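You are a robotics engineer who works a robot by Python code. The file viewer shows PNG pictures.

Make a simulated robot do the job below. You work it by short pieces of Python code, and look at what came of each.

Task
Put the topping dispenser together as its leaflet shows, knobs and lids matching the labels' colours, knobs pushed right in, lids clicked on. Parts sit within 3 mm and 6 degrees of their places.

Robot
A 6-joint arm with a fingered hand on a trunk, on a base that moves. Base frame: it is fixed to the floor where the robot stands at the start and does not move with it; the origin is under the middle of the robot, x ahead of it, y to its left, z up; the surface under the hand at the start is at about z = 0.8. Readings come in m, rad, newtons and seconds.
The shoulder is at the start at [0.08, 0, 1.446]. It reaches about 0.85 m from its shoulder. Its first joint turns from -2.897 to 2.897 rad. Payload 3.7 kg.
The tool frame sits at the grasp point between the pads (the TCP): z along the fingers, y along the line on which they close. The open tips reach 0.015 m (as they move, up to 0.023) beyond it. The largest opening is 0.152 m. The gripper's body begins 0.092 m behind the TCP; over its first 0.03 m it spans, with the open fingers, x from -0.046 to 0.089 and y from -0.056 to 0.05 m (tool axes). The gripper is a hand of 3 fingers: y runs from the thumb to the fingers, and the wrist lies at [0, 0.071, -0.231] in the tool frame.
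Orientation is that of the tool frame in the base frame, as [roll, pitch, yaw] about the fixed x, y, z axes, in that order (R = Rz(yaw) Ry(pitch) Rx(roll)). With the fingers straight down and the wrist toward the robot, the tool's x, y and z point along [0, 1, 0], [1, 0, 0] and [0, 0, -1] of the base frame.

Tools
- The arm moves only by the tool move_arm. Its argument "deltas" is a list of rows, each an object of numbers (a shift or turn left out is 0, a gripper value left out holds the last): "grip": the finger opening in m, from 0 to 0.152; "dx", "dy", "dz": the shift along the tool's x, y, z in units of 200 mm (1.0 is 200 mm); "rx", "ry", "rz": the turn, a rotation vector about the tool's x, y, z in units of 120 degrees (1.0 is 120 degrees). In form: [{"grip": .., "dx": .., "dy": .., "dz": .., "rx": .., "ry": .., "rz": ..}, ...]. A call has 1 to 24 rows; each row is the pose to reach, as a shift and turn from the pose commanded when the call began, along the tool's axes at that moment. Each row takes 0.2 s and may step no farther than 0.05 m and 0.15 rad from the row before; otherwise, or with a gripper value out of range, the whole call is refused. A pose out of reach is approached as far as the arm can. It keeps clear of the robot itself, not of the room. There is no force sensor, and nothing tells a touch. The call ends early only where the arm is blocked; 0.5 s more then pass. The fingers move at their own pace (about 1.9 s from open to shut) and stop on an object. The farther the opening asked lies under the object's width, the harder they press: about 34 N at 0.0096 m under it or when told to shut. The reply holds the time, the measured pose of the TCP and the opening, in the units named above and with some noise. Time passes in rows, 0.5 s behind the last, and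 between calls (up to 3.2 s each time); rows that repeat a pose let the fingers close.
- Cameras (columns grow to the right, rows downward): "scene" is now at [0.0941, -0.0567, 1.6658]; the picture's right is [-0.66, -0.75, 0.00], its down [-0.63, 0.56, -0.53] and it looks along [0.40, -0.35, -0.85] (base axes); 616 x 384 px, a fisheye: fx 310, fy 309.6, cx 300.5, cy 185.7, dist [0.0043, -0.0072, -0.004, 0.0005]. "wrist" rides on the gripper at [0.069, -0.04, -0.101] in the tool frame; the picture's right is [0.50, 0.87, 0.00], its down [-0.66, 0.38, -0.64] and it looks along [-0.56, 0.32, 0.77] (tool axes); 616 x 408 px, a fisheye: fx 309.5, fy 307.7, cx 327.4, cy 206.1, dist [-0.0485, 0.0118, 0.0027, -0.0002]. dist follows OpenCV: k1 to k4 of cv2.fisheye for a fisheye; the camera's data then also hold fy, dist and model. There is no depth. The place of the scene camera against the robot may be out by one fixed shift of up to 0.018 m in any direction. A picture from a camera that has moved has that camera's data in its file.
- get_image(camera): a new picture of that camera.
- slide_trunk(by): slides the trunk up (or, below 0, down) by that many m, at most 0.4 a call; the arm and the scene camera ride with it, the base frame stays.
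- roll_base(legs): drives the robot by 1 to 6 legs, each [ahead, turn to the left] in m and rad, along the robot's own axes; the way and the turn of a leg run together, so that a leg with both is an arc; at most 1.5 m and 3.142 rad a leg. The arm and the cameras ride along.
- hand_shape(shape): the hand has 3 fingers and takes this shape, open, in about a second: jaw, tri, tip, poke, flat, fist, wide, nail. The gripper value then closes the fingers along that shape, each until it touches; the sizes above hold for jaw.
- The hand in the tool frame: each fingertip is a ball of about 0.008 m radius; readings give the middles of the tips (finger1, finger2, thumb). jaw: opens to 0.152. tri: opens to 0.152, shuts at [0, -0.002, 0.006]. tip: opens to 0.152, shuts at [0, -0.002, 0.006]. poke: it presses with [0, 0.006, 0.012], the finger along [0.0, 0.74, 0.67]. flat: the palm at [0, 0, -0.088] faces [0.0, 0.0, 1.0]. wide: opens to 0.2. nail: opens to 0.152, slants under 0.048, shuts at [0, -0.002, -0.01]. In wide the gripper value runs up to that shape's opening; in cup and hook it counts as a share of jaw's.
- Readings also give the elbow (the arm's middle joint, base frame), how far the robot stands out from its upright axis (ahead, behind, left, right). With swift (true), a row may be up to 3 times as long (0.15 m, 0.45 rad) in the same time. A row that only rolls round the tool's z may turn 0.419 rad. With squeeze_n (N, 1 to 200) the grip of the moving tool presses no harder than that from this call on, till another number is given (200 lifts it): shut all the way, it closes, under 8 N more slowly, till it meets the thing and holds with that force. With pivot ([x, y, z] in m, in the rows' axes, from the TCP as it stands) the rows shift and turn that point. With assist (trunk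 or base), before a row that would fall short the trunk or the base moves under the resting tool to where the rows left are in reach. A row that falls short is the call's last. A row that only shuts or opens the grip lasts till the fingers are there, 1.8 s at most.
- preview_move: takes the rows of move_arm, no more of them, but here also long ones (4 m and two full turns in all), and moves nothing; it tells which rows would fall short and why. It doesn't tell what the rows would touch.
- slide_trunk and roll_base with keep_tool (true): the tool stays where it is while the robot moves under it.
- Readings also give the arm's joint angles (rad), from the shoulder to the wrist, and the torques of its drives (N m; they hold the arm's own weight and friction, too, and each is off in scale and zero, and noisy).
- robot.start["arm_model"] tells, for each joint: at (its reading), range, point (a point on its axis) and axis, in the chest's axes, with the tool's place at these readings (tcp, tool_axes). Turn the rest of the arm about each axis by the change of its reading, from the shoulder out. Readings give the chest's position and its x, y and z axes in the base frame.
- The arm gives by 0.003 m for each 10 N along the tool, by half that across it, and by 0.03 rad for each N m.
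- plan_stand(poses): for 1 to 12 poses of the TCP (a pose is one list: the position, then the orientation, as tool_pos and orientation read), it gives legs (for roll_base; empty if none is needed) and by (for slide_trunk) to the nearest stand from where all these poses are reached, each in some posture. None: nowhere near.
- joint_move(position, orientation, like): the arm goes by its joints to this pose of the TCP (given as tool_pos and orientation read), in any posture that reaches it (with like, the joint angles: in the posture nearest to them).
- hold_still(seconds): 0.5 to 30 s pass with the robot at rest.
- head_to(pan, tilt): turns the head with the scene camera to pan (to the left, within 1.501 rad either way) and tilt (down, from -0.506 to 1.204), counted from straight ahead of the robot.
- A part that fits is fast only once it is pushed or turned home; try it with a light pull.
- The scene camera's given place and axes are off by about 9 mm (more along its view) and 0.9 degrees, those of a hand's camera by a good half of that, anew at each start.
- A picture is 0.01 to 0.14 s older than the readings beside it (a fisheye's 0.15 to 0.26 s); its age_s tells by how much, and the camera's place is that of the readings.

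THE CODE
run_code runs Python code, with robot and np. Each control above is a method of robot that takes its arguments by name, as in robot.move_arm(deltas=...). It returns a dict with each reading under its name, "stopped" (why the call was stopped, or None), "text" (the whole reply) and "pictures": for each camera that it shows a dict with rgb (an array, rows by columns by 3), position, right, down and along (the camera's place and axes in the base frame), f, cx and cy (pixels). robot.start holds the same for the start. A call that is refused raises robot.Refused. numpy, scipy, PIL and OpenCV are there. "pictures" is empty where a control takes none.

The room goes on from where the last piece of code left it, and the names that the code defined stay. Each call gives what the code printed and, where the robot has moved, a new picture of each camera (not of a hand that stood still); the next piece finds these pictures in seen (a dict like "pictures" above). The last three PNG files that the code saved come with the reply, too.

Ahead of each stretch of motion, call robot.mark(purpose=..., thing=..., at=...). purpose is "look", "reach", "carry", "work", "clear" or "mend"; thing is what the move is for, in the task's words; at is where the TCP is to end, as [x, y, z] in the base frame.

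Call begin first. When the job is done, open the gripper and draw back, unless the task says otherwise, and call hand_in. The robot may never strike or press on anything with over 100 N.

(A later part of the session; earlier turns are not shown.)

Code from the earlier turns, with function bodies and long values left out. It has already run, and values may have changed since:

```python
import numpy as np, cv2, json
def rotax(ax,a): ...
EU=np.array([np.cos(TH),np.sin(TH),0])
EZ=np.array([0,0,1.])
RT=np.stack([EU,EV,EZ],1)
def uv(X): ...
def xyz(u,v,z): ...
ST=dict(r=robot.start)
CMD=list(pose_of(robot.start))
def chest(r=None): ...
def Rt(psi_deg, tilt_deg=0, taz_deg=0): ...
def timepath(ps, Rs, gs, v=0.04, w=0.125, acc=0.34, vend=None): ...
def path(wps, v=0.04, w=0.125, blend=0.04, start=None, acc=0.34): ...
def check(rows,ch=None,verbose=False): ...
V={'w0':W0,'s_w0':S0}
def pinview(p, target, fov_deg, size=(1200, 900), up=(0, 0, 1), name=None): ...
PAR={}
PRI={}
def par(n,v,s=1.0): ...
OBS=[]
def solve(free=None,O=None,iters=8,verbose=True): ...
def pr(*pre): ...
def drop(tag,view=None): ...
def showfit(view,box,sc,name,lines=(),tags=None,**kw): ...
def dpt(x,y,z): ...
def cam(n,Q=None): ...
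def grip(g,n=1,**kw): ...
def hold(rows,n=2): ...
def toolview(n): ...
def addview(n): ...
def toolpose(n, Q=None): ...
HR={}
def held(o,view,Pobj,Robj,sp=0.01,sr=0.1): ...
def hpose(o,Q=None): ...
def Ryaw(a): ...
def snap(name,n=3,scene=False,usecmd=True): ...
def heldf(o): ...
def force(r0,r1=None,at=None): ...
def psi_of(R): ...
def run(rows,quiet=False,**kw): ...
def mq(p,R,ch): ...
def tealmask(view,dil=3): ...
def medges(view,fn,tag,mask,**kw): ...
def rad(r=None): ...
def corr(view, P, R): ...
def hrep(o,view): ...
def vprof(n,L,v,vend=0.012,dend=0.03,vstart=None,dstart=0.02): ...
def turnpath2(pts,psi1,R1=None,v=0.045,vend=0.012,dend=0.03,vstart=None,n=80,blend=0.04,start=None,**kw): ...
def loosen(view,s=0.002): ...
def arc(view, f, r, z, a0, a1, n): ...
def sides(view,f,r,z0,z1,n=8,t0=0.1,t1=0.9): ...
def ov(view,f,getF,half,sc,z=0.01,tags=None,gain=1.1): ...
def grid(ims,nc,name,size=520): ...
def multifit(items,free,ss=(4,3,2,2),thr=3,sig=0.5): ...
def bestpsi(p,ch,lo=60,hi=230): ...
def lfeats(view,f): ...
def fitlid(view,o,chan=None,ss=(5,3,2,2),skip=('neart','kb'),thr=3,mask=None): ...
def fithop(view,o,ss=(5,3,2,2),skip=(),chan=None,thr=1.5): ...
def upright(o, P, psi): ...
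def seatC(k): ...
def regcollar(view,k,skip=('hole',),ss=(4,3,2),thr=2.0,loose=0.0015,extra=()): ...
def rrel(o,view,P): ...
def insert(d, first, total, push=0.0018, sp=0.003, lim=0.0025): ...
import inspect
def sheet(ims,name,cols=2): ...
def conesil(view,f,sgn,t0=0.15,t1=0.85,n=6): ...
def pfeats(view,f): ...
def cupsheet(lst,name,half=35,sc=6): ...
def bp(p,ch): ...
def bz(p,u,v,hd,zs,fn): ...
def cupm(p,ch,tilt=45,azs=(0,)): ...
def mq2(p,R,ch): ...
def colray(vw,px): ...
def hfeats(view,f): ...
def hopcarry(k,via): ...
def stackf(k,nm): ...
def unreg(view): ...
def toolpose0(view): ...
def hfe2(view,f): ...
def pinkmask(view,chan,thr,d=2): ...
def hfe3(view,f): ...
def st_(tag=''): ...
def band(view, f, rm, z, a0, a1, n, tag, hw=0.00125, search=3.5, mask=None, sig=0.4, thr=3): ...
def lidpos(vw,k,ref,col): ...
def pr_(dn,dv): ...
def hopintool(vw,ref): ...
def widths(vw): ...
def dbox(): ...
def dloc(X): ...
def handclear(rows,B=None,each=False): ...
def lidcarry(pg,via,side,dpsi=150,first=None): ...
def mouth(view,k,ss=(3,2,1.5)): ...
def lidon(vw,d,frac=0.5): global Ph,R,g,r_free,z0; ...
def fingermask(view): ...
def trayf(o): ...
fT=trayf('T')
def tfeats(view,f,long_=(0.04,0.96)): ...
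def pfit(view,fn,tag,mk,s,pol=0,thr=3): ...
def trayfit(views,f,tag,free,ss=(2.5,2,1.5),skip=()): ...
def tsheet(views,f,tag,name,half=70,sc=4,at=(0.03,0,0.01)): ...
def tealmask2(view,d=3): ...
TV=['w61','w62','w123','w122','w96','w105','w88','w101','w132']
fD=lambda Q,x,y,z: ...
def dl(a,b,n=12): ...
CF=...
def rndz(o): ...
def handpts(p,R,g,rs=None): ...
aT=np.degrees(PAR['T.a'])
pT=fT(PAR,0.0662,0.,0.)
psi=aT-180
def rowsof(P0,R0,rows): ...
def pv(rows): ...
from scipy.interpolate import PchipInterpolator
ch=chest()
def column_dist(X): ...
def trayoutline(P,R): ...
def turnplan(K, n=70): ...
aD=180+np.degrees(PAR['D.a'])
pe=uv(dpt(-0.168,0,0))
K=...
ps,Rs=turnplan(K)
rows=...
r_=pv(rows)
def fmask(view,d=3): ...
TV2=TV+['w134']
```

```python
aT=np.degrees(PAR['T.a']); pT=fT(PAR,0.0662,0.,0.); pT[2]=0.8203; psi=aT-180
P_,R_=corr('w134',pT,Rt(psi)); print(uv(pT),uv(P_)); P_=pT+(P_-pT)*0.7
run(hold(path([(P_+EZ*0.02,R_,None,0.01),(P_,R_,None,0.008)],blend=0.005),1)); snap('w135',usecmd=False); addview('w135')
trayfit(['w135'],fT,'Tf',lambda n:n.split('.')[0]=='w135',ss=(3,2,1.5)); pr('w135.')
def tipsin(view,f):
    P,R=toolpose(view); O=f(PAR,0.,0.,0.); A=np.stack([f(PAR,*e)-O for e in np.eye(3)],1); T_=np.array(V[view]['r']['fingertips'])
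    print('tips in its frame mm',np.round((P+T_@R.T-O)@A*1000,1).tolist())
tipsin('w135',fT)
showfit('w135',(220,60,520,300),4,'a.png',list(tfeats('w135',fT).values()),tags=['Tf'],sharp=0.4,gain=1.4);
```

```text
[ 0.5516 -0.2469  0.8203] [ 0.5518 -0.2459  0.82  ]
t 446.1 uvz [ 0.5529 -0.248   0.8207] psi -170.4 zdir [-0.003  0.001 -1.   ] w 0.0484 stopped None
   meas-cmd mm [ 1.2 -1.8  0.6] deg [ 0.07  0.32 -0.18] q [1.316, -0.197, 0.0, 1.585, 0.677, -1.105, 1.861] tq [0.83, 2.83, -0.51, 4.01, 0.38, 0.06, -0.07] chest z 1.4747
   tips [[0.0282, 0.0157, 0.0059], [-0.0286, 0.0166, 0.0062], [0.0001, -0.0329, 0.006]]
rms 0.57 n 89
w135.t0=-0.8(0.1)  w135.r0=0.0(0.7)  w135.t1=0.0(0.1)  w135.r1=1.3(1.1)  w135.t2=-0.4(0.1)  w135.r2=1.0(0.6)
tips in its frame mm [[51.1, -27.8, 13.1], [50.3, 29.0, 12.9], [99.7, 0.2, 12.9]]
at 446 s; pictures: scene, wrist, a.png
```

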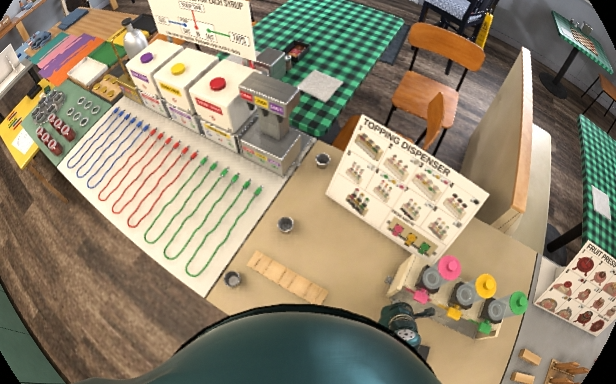

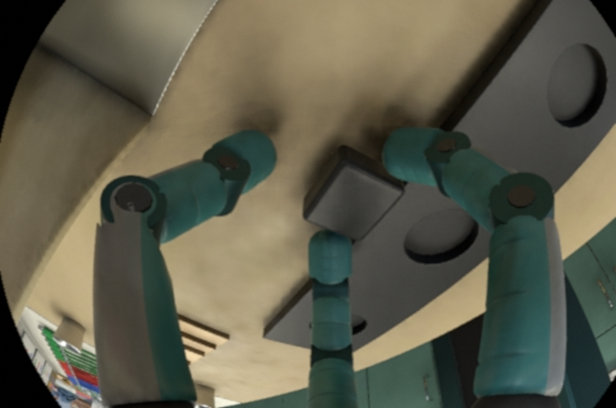

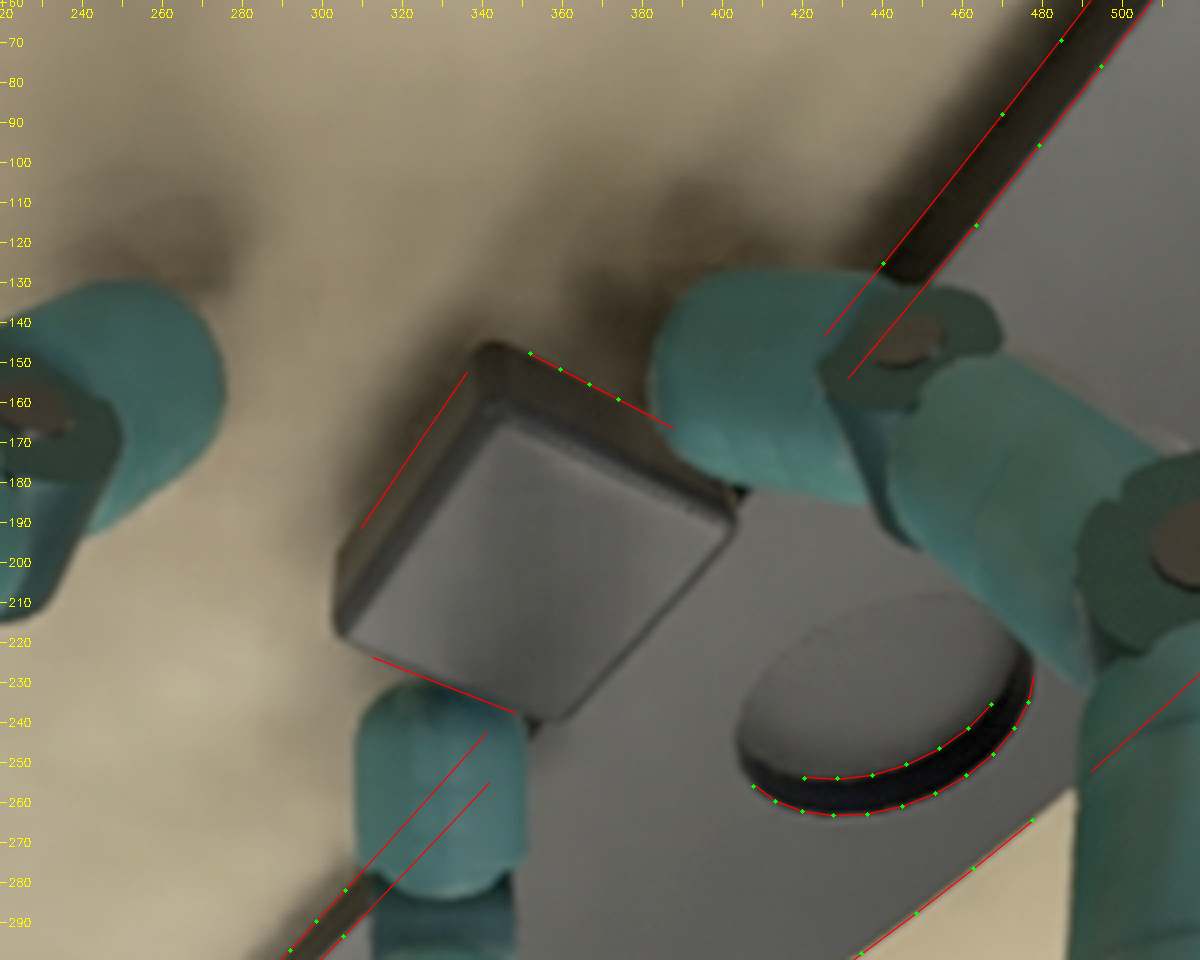

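```python
grip(0.0,2,squeeze_n=25); print(rad()); snap('w136',usecmd=False); addview('w136')
par('Tn.u',PAR['T.u'],0.01); par('Tn.v',PAR['T.v'],0.01); par('Tn.a',PAR['T.a'],0.05); fTn=trayf('Tn')
trayfit(['w136'],fTn,'Tf',lambda n:n.split('.')[0]=='Tn',ss=(4,3,2,1.5)); print(PAR['Tn.u']-PAR['T.u'],PAR['Tn.v']-PAR['T.v'],np.degrees(PAR['Tn.a']-PAR['T.a'])); tipsin('w136',fTn)
showfit('w136',(220,60,520,300),4,'a.png',list(tfeats('w136',fTn).values()),tags=['Tf'],sharp=0.4,gain=1.4);
```

```text
t 448.6 uvz [ 0.5529 -0.2479  0.8205] psi -170.4 zdir [-0.005  0.    -1.   ] w 0.024 stopped None
   meas-cmd mm [ 1.2 -1.7  0.4] deg [ 0.05  0.44 -0.18] q [1.316, -0.197, 0.0, 1.583, 0.674, -1.105, 1.862] tq [0.26, 3.06, -0.39, 4.68, 0.37, 0.21, -0.09] chest z 1.4747
   tips [[0.0219, 0.0134, 0.0051], [-0.0245, 0.0144, 0.0062], [-0.0006, -0.0065, 0.0043]]
[0.02567431 0.02841848 0.00652763]
rms 1.44 n 75
  off w136 Tf [0.8 1.2 1.3]
  off w136 Tf [ 0.  -1.3]
  off w136 Tf [1.2 1.4 1.3 1.5]
-0.0027433318964574793 0.000603071777244002 -0.11555946904619399
tips in its frame mm [[56.8, -22.3, 14.2], [55.8, 24.1, 13.2], [76.7, 0.2, 14.9]]
at 449 s; pictures: scene, wrist, a.png
```

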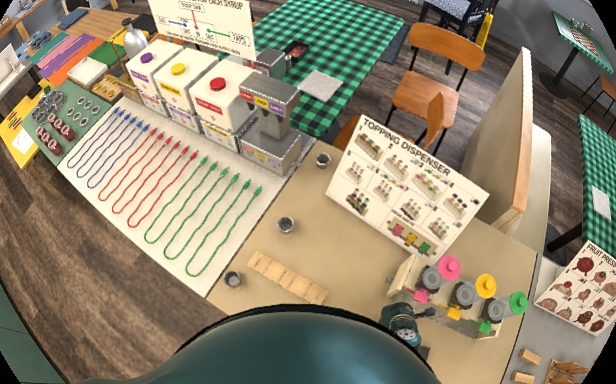

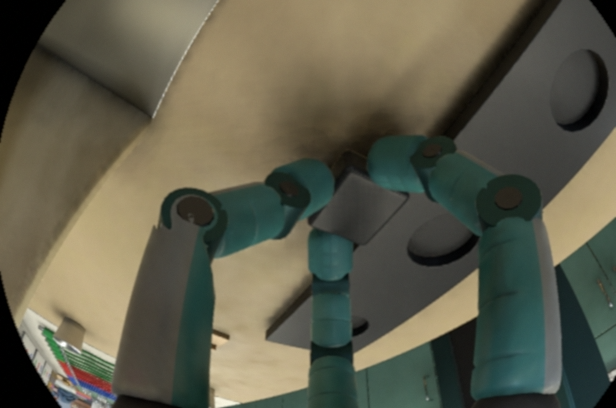

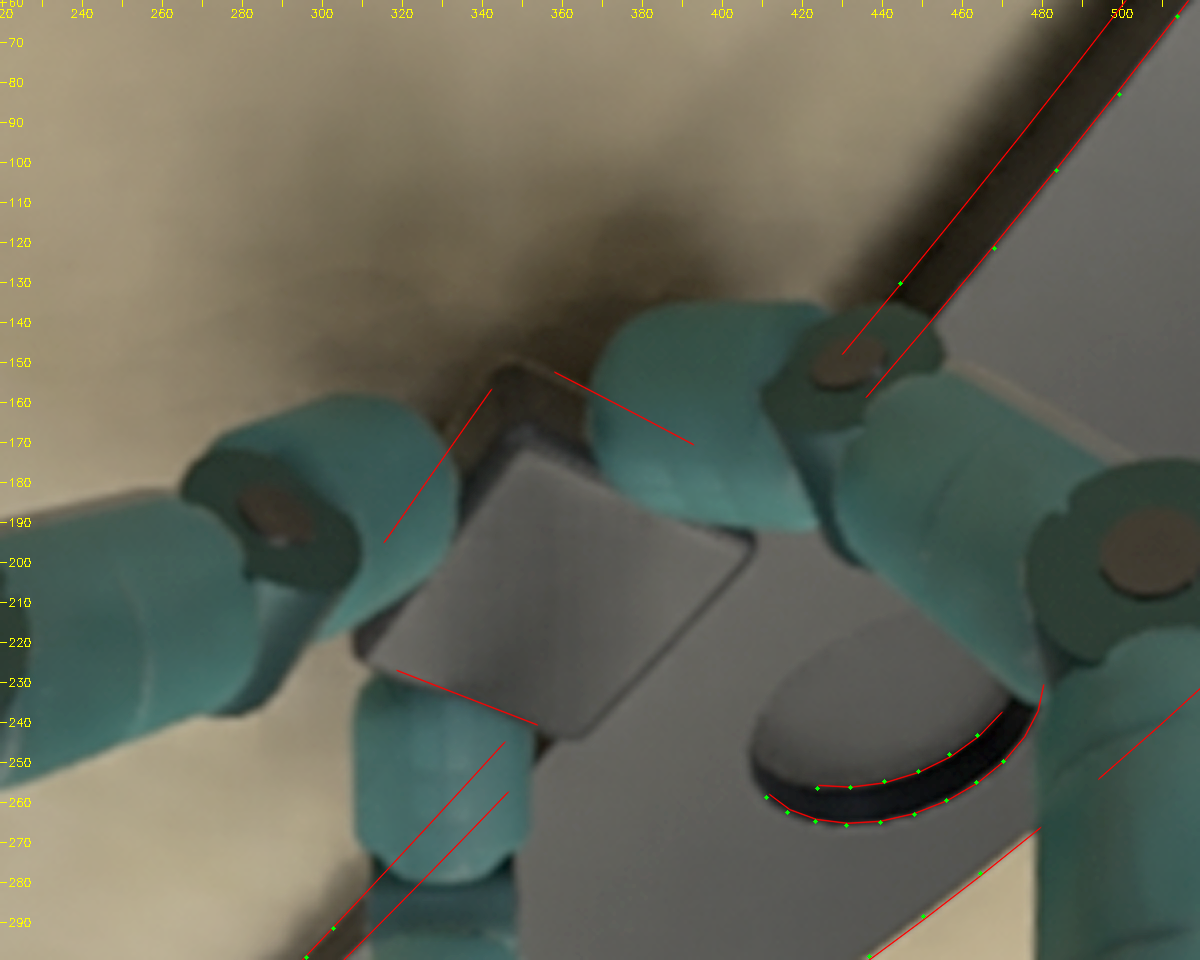

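```python
held('HT','w136',fTn(PAR,0.,0.,0.),Ryaw(np.degrees(PAR['Tn.a'])),sr=0.1); fHT=heldf('HT')
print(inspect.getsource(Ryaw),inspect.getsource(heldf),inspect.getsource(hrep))
def fitheldtray(view,ss=(4,3,2,1.5),skip=('hs','he')):
    tv=toolview(view); mk=tealmask(view,3)
    for i,s in enumerate(ss):
        drop('HT',tv); F=tfeats(tv,fHT)
        for n_,fn in F.items():
            if any(n_.startswith(x) for x in skip): continue
            pfit(tv,fn,'HT',mk,s,pol=1 if n_[:2]=='rt' else -1 if n_[:2]=='rb' else 0)
        solve(lambda n:n.startswith('HT.'),[o for o in OBS if o['tag']=='HT' and o['view']==tv],verbose=i==len(ss)-1)
    hrep('HT',view); return list(F.values())
FL=fitheldtray('w136'); showfit('t_w136',(220,0,616,380),3,'a.png',FL,tags=['HT'],sharp=0.4,gain=1.4);
```

```text
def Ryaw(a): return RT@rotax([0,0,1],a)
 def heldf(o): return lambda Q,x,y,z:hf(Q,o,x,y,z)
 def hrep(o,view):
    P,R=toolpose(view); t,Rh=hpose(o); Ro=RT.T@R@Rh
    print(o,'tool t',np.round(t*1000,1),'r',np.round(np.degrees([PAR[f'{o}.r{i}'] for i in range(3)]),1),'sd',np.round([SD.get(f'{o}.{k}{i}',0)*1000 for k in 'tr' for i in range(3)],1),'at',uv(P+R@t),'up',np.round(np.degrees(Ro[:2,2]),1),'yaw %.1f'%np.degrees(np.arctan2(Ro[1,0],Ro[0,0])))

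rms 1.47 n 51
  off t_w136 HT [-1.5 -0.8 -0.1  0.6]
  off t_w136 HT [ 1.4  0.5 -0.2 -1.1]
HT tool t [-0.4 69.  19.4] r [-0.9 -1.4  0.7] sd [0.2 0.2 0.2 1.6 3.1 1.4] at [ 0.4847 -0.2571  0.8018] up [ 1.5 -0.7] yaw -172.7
at 449 s; pictures: a.png
```

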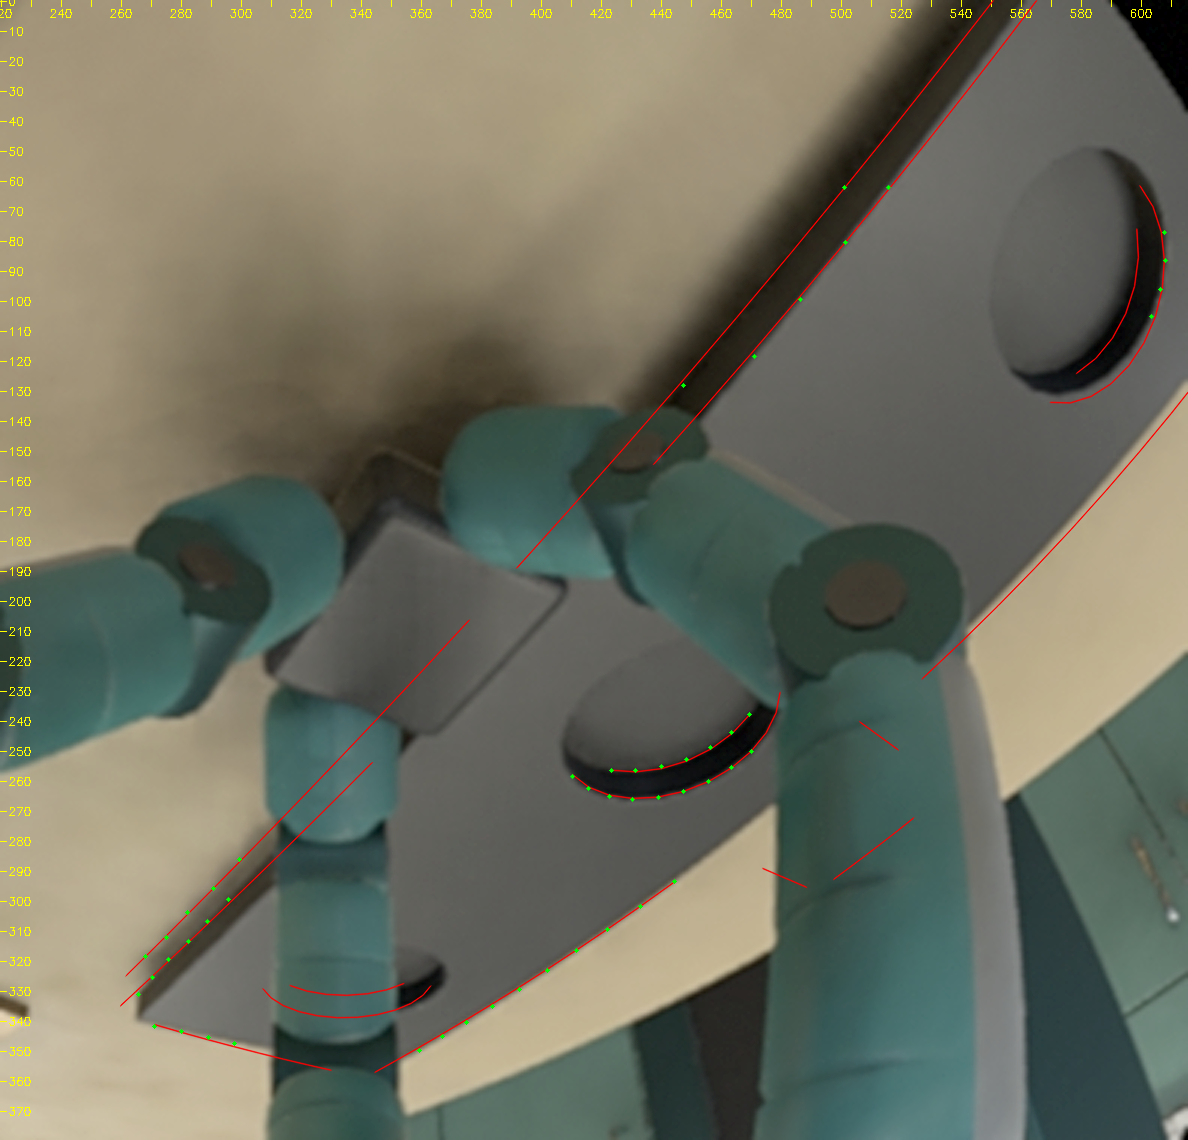

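```python
held('HT','w136',fTn(PAR,0.,0.,0.),Ryaw(PAR['Tn.a']),sr=0.1)
FL=fitheldtray('w136'); showfit('t_w136',(220,0,616,380),3,'a.png',FL,tags=['HT'],sharp=0.4,gain=1.4)
robot.mark(purpose='carry',thing='tray',at=[float(x) for x in dpt(-0.14,0,0.823)])
r0=ST['r']; P0_,R0_=CMD[0].copy(),CMD[1].copy()
run(hold(path([(P0_+EZ*0.010-EU*0.003,R0_@rotax([1,0,0],np.radians(-1.5)),None,0.004)]),1)); force(r0); snap('w137',usecmd=False); addview('w137')
FL=fitheldtray('w137',ss=(6,4,3,2,1.5)); showfit('t_w137',(220,0,616,380),3,'b.png',FL,tags=['HT'],sharp=0.4,gain=1.4);
```

```text
rms 0.64 n 76
  off t_w136 HT [ 0.1 -0.3 -1.7]
HT tool t [-0.1 68.9 18.6] r [ 0.  -1.2  0. ] sd [0.1 0.2 0.1 1.3 2.2 1.2] at [ 0.4848 -0.2574  0.8026] up [-1.2 -0.2] yaw 9.6
t 450.5 uvz [ 0.5476 -0.2472  0.8295] psi -170.5 zdir [-0.019 -0.003 -1.   ] w 0.0241 stopped None
   meas-cmd mm [-1.1 -1.  -0.6] deg [ 0.1  -0.21 -0.23] q [1.314, -0.209, 0.0, 1.635, 0.644, -1.14, 1.897] tq [0.51, 3.29, -0.27, 4.77, 0.42, 0.2, -0.08] chest z 1.4747
   tips [[0.0219, 0.0134, 0.0051], [-0.0245, 0.0144, 0.0062], [-0.0006, -0.0065, 0.0043]]
force by the hand (u,v,z) N [-0.1  0.1  0.7]
rms 1.09 n 25
  off t_w137 HT [-1. -1.]
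HT tool t [ 5.3 68.4 16.1] r [ 0.2  3.3 -0.2] sd [ 0.7  0.9  0.8  2.8 11.4  2.1] at [ 0.4817 -0.2626  0.815 ] up [4.1 0.5] yaw 9.3
at 450 s; pictures: scene, wrist, a.png, b.png
```

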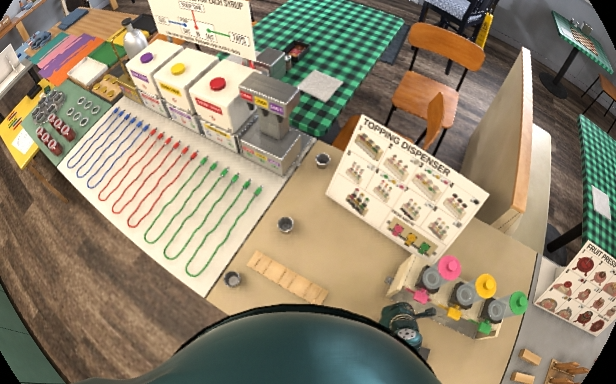

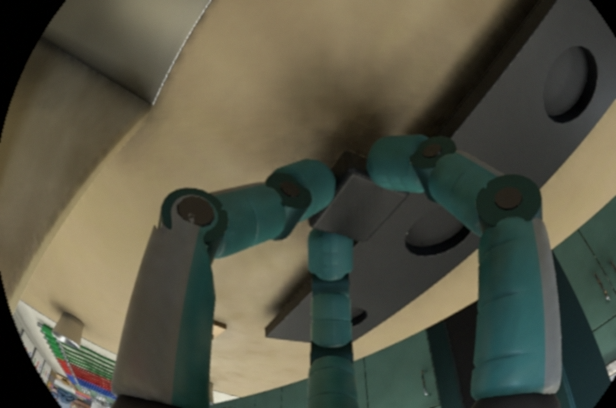

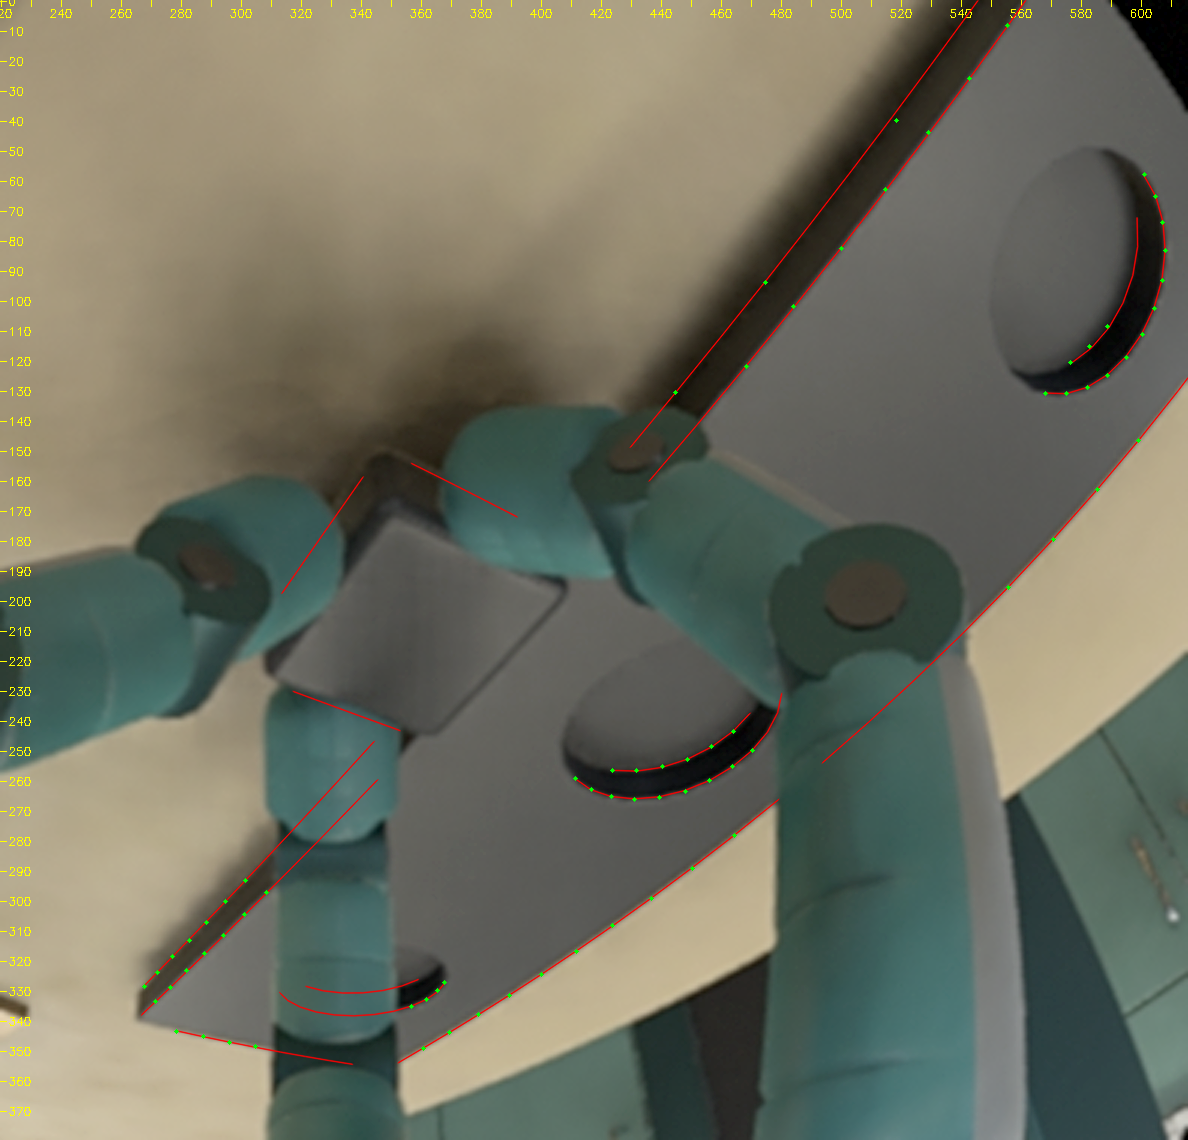

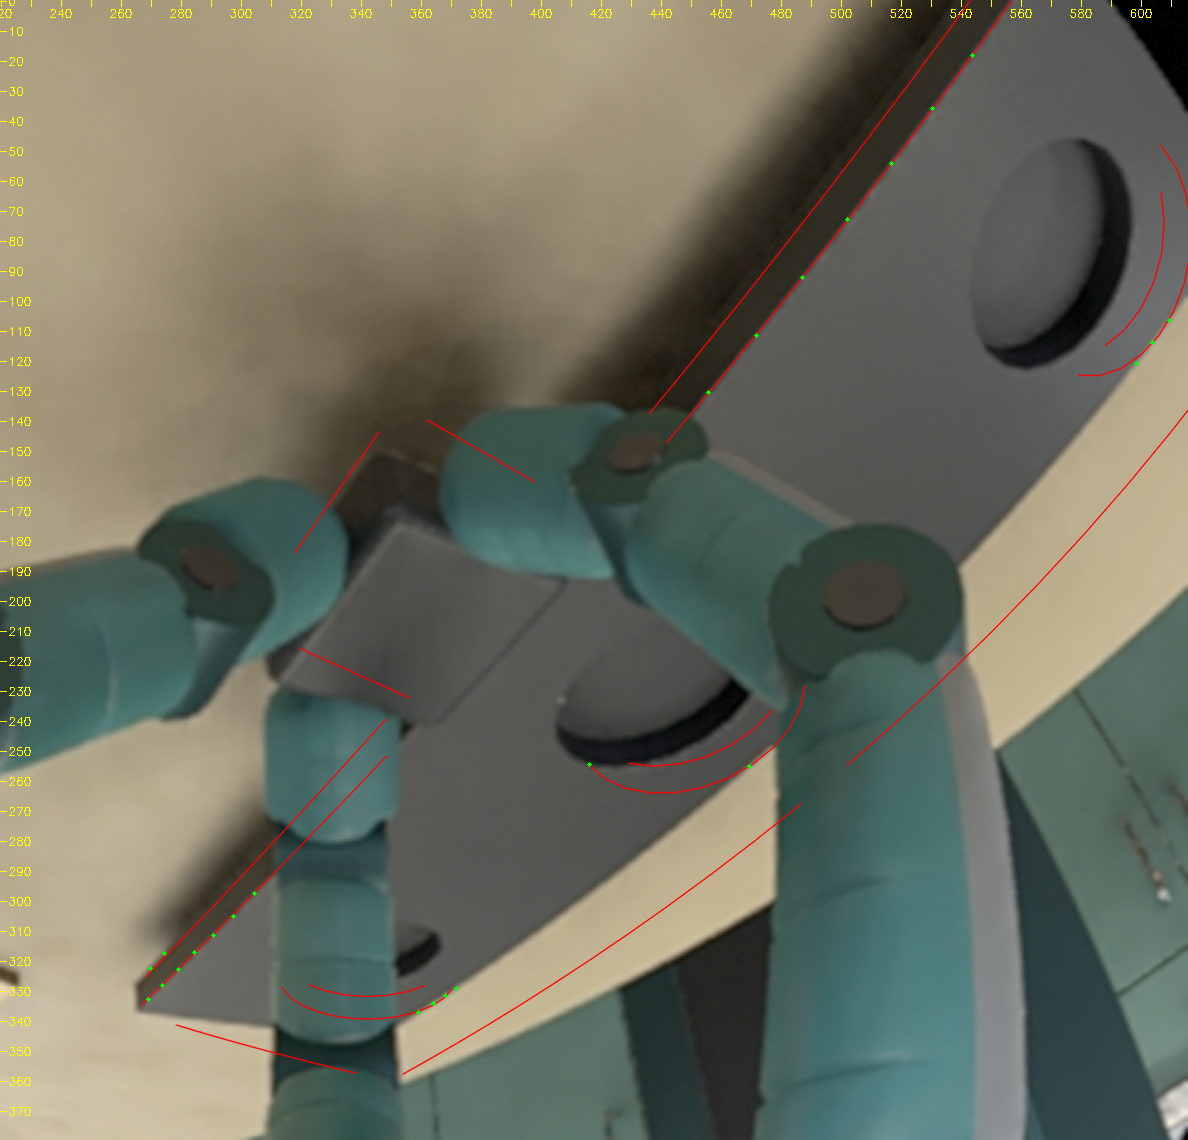

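```python
def setHT(pitch,base):
    t0,Rh0=base; piv=np.array([0,0.014,0.006]); Rx=rotax([1,0,0],np.radians(pitch)); t=piv+Rx@(t0-piv); HR['HT']=Rx@Rh0
    for i in range(3): PAR[f'HT.t{i}']=t[i]; PRI[f'HT.t{i}']=(t[i],0.004); PAR[f'HT.r{i}']=0.; PRI[f'HT.r{i}']=(0.,0.05)
held('HT','w136',fTn(PAR,0.,0.,0.),Ryaw(PAR['Tn.a']),sr=0.1); fitheldtray('w136'); HT0=hpose('HT')
setHT(7,HT0); FL=fitheldtray('w137',ss=(5,4,3,2,1.5)); showfit('t_w137',(220,0,616,380),3,'b.png',FL,tags=['HT'],sharp=0.4,gain=1.4)
def traycorners(view):
    P,R=toolpose(view); X=np.array([P+R@fHT(PAR,sx*PAR['Tm.ha'],sy*PAR['Tm.hb'],PAR['Tm.b']) for sx in (-1,1) for sy in (1,-1)]); print('corners (far,far,near,near)',(X@RT).round(4).tolist()); return X
traycorners('w137');
```

```text
rms 0.64 n 76
  off t_w136 HT [ 0.1 -0.3 -1.7]
HT tool t [-0.1 68.9 18.6] r [ 0.  -1.2  0. ] sd [0.1 0.2 0.1 1.3 2.2 1.2] at [ 0.4848 -0.2574  0.8026] up [-1.2 -0.2] yaw 9.6
rms 0.65 n 80
HT tool t [-0.3 67.1 25.6] r [-0.   0.7  0. ] sd [0.1 0.2 0.2 1.2 1.9 1.4] at [ 0.4819 -0.257   0.8055] up [-6.5 -1. ] yaw 9.5
corners (far,far,near,near) [[0.4166, -0.11, 0.8047], [0.4682, -0.4172, 0.8052], [0.4946, -0.0969, 0.8139], [0.5462, -0.4041, 0.8144]]
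at 450 s; pictures: b.png
```

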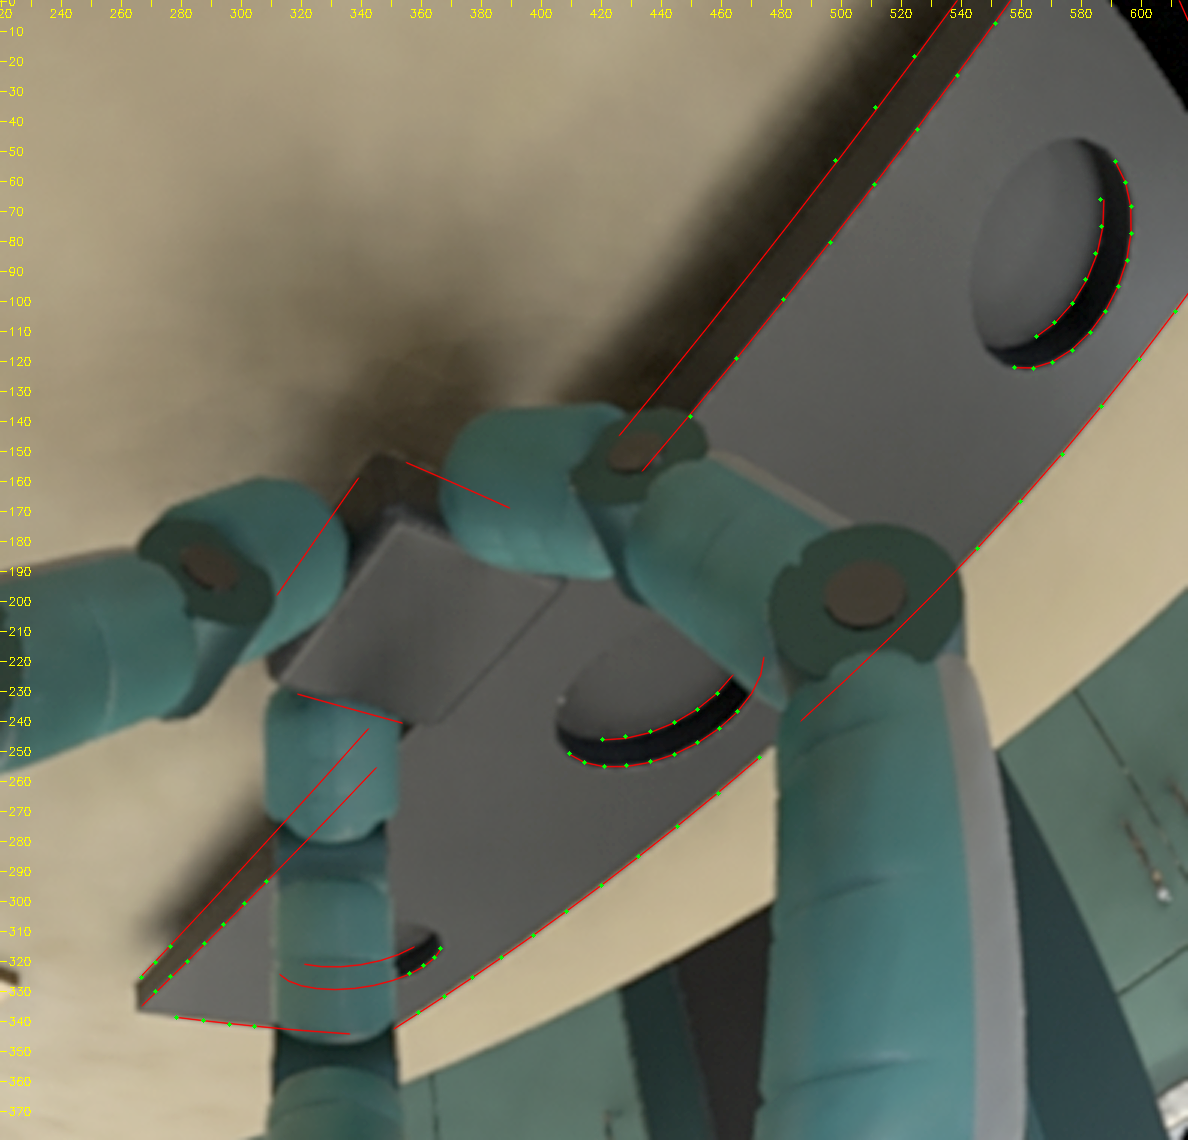

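```python
p0=uv(CMD[0]); pe=uv(dpt(-0.173,0,0))
K=[(0.6,p0[0],p0[1],p0[2],aT,1.5),(1.6,0.519,-0.285,0.829,aT+10,3.5),(3,0.485,-0.345,0.827,50,6),(4.5,0.446,-0.398,0.826,90,8),(5.7,0.421,-0.413,0.826,122,8.5),(7,0.433,-0.399,0.826,155,9),(8,0.47,-0.385,0.826,175.5,9.5),(8.8,pe[0],pe[1],0.826,aD,10)]
K=[(k[0]-0.6,)+k[1:] for k in K]; ps,Rs=turnplan(K,90)
def trayoutline(P,R):
    xs=np.r_[np.linspace(0.029,0.109,9),np.full(30,0.109),np.linspace(0.109,0.029,9),np.full(30,0.029)]; ys=np.r_[np.full(9,0.1565),np.linspace(0.1565,-0.1565,30),np.full(9,-0.1565),np.linspace(-0.1565,0.1565,30)]
    Rz=Rt(psi_of(R)); return P+np.stack([ys,xs,np.full(len(xs),0.016)],1)@Rz.T
rows=hold(timepath(np.array(ps),Rs,np.zeros(len(ps)),vprof(len(ps),0.33,0.018,0.008,0.03,0.008),0.105),2); assert check(rows); r_=pv(rows); assert 'every row' in r_['text']
W_=[]
for p,R_,g_ in rows:
    X=trayoutline(p,R_); Y=dloc(X); inv=np.abs(Y[:,1])<0.18; W_.append((round((-0.05-Y[inv,0].max())*1000),round(column_dist(X)*1000)))
print(np.min(W_,0),handclear(rows),len(rows)); assert np.min(W_,0)[0]>8
run(rows); snap('w138',scene=True,usecmd=False); addview('w138')
FL=fitheldtray('w138',ss=(6,5,4,3,2,1.5)); traycorners('w138'); showfit('t_w138',(0,0,616,408),2.5 if False else 2,'b.png',FL,tags=['HT'],sharp=0.4,gain=1.4);
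```

```text
rows 40 min margin 0.09 max joint step 0.12 lowest elbow 1.13 end q [ 1.42  0.19  1.2  -0.43 -1.69 -0.97]
preview: every row is in reach
fingertips at the last pose, as now bent (base frame): [[0.393, -0.5, 0.824], [0.381, -0.544, 0.824], [0.368, -0.515, 0.821]]
[14 41] ((12.5, 149, 3), 0) 40
t 459.5 uvz [ 0.5089 -0.3845  0.8266] psi -0.3 zdir [ 0.172  0.    -0.985] w 0.0233 stopped None
   meas-cmd mm [-0.2 -1.5  0.6] deg [0.06 0.11 0.14] q [1.419, 0.194, 0.0, 1.199, -0.433, -1.689, -0.972] tq [0.64, 9.54, -0.05, 4.18, -0.2, -0.16, -0.08] chest z 1.4747
   tips [[0.0219, 0.0134, 0.0051], [-0.0224, 0.0138, 0.0051], [-0.0006, -0.0065, 0.0043]]
rms 0.9 n 83
  off t_w138 HT [-0.3  1.6 -0.6  1.5]
HT tool t [-0.4 66.9 27. ] r [ 0.3 -0.3  0.1] sd [0.1 0.2 0.2 1.3 2.  1.5] at [ 0.5786 -0.3843  0.8119] up [-1.2  0.2] yaw 179.8
corners (far,far,near,near) [[0.6177, -0.5402, 0.8173], [0.6191, -0.2287, 0.8162], [0.5381, -0.5399, 0.8157], [0.5394, -0.2283, 0.8146]]
at 459 s; pictures: scene, wrist, b.png
```

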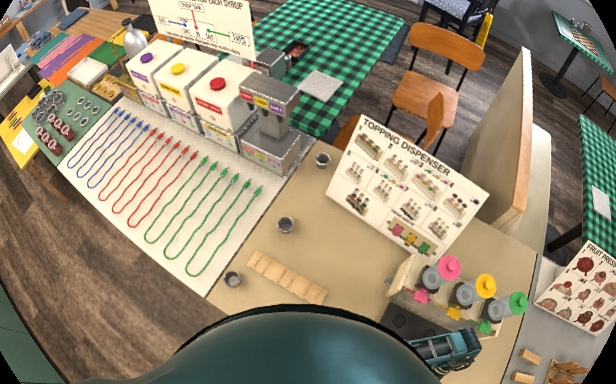

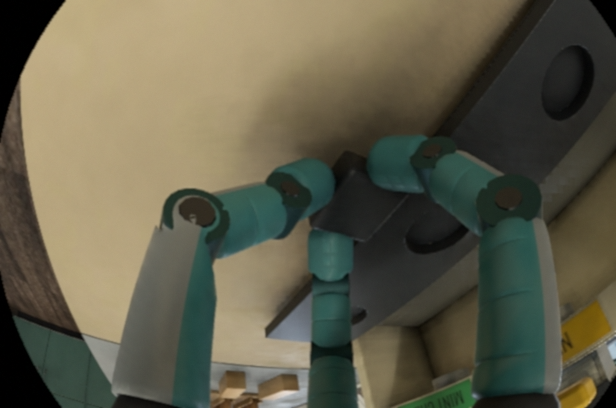

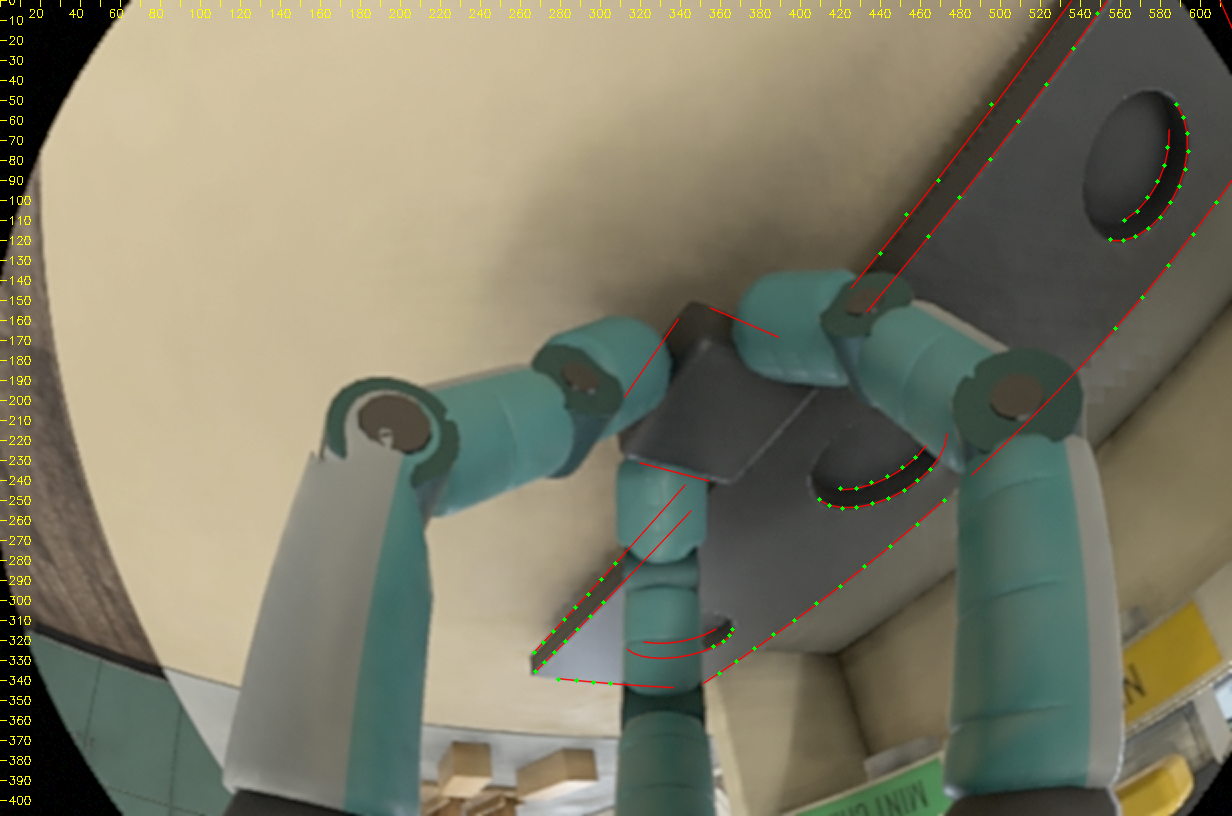

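```python
ZT2=0.8048; PAR['Dc.fz']=0.0048; PAR['Dc.bx']=0.041
CF2=dict(CF); CF2['rcorner']=dl(lambda Q:(Q['Dc.bx'],-Q['D.si'],0.809),lambda Q:(Q['Dc.bx'],-Q['D.si'],0.87)); CF2['rfloor']=dl(lambda Q:(-0.048,-Q['D.si'],Q['zT']+Q['Dc.fz']),lambda Q:(Q['Dc.bx'],-Q['D.si'],Q['zT']+Q['Dc.fz']))
CF2['lin']=dl(lambda Q:(Q['D.sf'],Q['D.si'],0.808),lambda Q:(Q['D.sf'],Q['D.si'],0.90))
for k in (1,0,-1):
    CF2[f'lb{k}']=dl(lambda Q,k=k:(Q['D.lf'],k*.105-Q['D.lw'],Q['D.lz0']),lambda Q,k=k:(Q['D.lf'],k*.105+Q['D.lw'],Q['D.lz0']))
    for s in (1,-1): CF2[f'ls{k}{s}']=dl(lambda Q,k=k,s=s:(Q['D.lf'],k*.105+s*Q['D.lw'],Q['D.lz0']),lambda Q,k=k,s=s:(Q['D.lf'],k*.105+s*Q['D.lw'],Q['D.lz1']),6)
showfit('w138',(335,290,500,408),9,'a.png',list(CF2.values()),tags=[],sharp=0.4,gain=1.6)
showfit('w138',(450,60,616,408),4,'b.png',list(CF2.values()),tags=[],sharp=0.4,gain=1.6)
pinview(cam('s_w138'),dpt(-0.05,0.05,0.82),22,size=(1000,800),name='c.png');
```

```text
at 459 s; pictures: a.png, b.png, c.png
```

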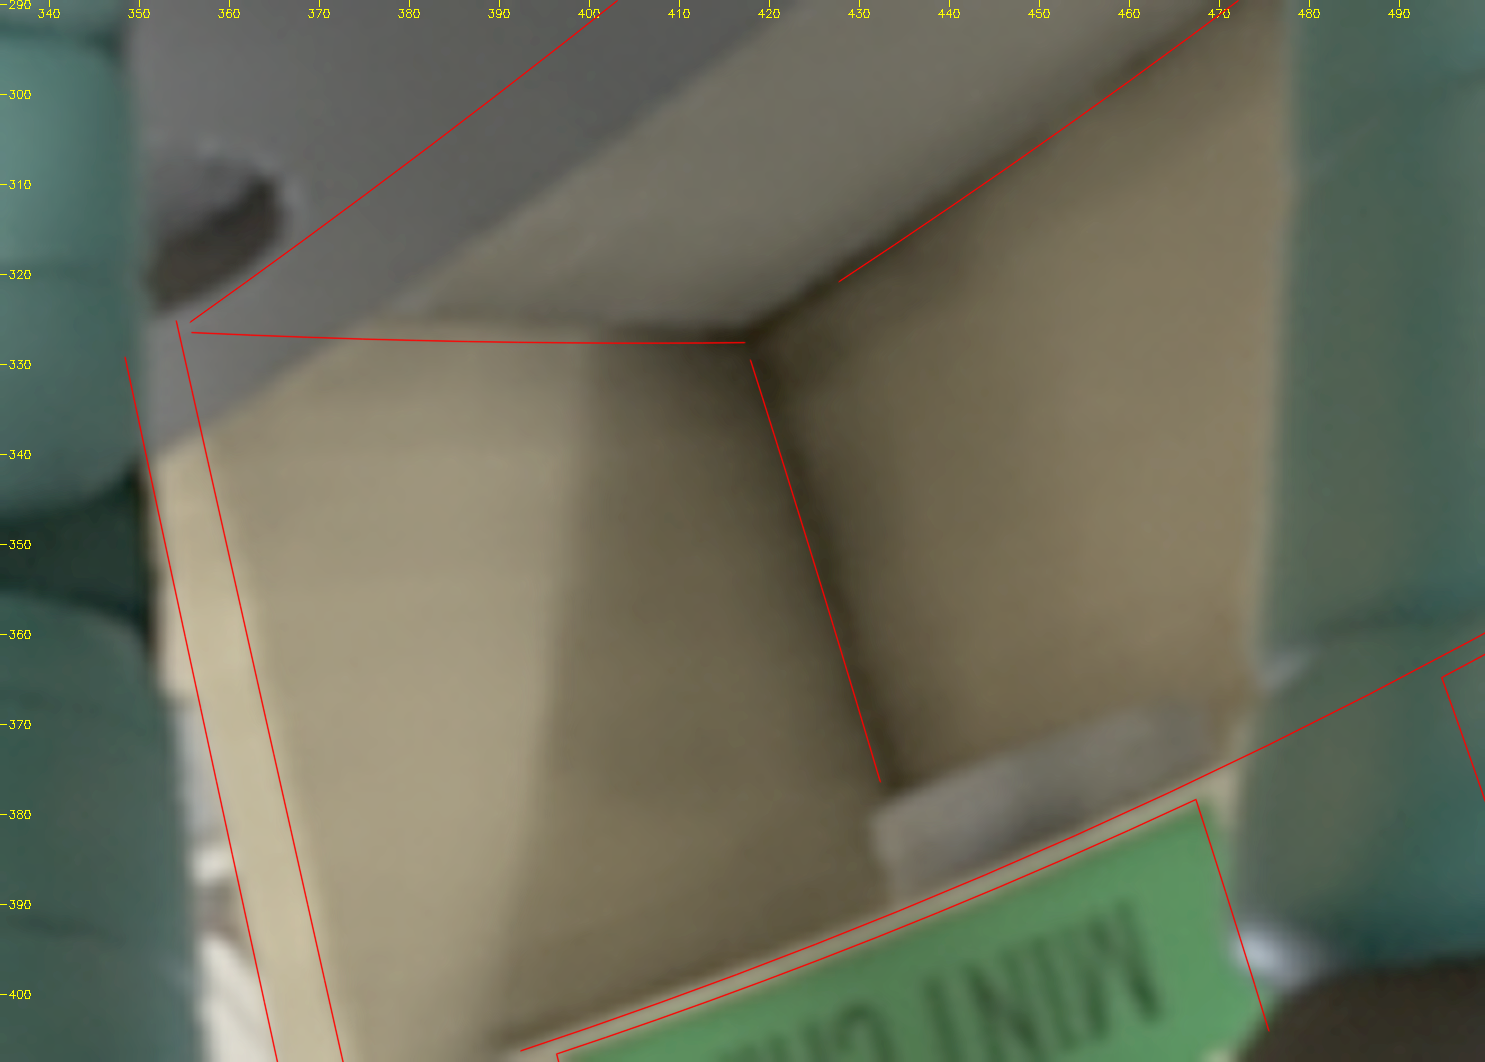

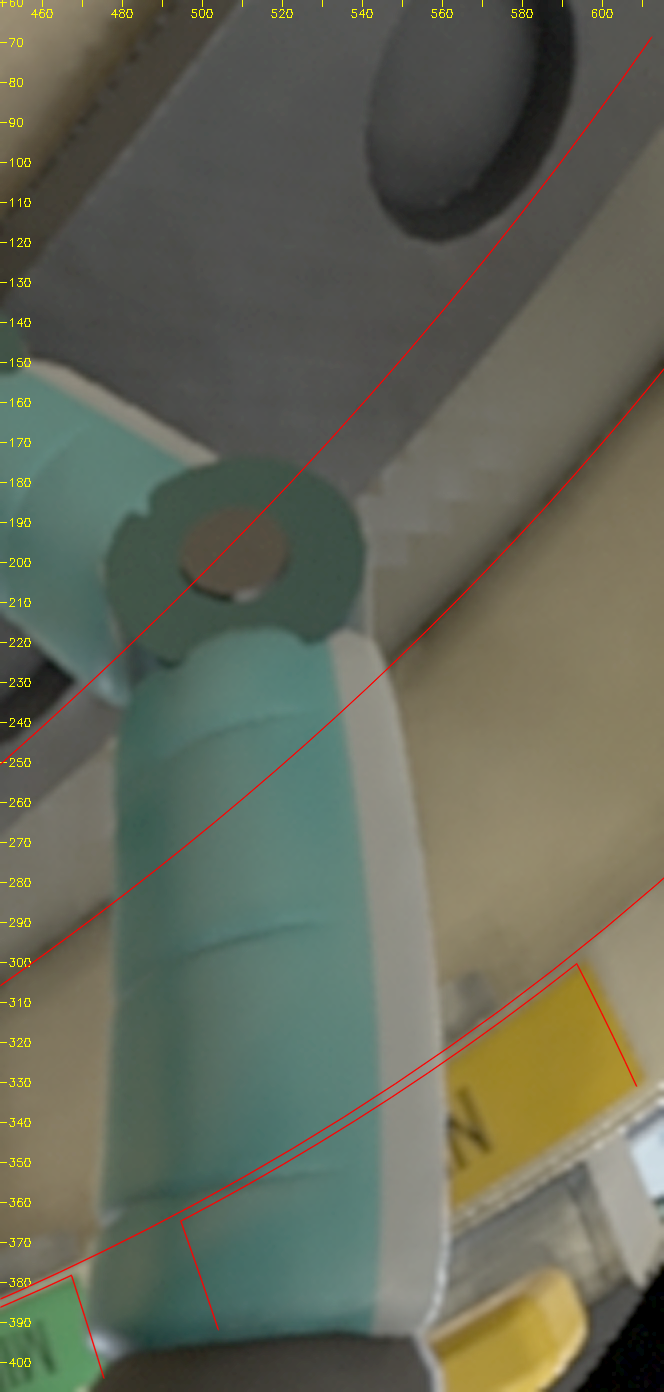

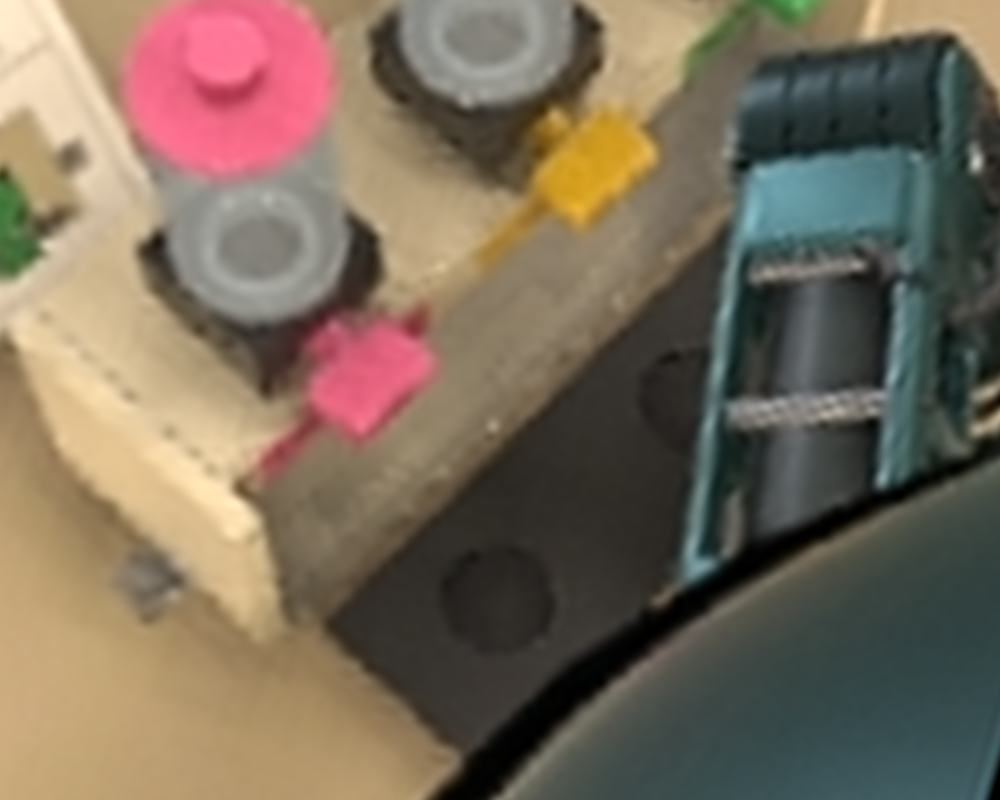

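```python
vw='w138'; loosen(vw,0.002); PRI[vw+'.t2']=(0,0.001); drop('Dm',vw)
def regcav(vw,keys,ss=(3.5,2.5,2),thr=2.5,extra=None):
    mk=tealmask(vw,3)
    for i,s in enumerate(ss):
        drop('Dm',vw)
        for n_ in keys: medges(vw,CF2[n_],'Dm',mk,search=s,thr=thr,sig=0.4)
        if extra: extra()
        solve(lambda n:n.startswith(vw+'.'),[o for o in OBS if o['view']==vw and o['tag']=='Dm'],verbose=i==len(ss)-1)
    pr(vw+'.')
CF2['rin2']=dl(lambda Q:(Q['D.sf'],-Q['D.si'],0.83),lambda Q:(Q['D.sf'],-Q['D.si'],0.895))
regcav(vw,['rin2','lb0','lb-1','ls01','ls-11','ls-1-1'])
showfit('w138',(335,280,616,408),5,'a.png',list(CF2.values()),tags=['Dm'],sharp=0.4,gain=1.6)
X=traycorners(vw); print((dloc(X)*1000).round(1))
```

```text
rms 1.03 n 30
  off w138 Dm [0.  1.9]
w138.t0=-0.1(0.3)  w138.r0=-0.2(1.2)  w138.t1=-2.0(0.2)  w138.r1=-0.7(1.4)  w138.t2=1.7(0.2)  w138.r2=0.1(1.5)
corners (far,far,near,near) [[0.6183, -0.5422, 0.8191], [0.6196, -0.2306, 0.818], [0.5386, -0.5418, 0.8174], [0.5399, -0.2303, 0.8163]]
[[ -62.6 -158.4  819.1]
 [ -63.7  153.2  818. ]
 [-142.3 -158.6  817.4]
 [-143.4  152.9  816.3]]
at 459 s; pictures: a.png
```

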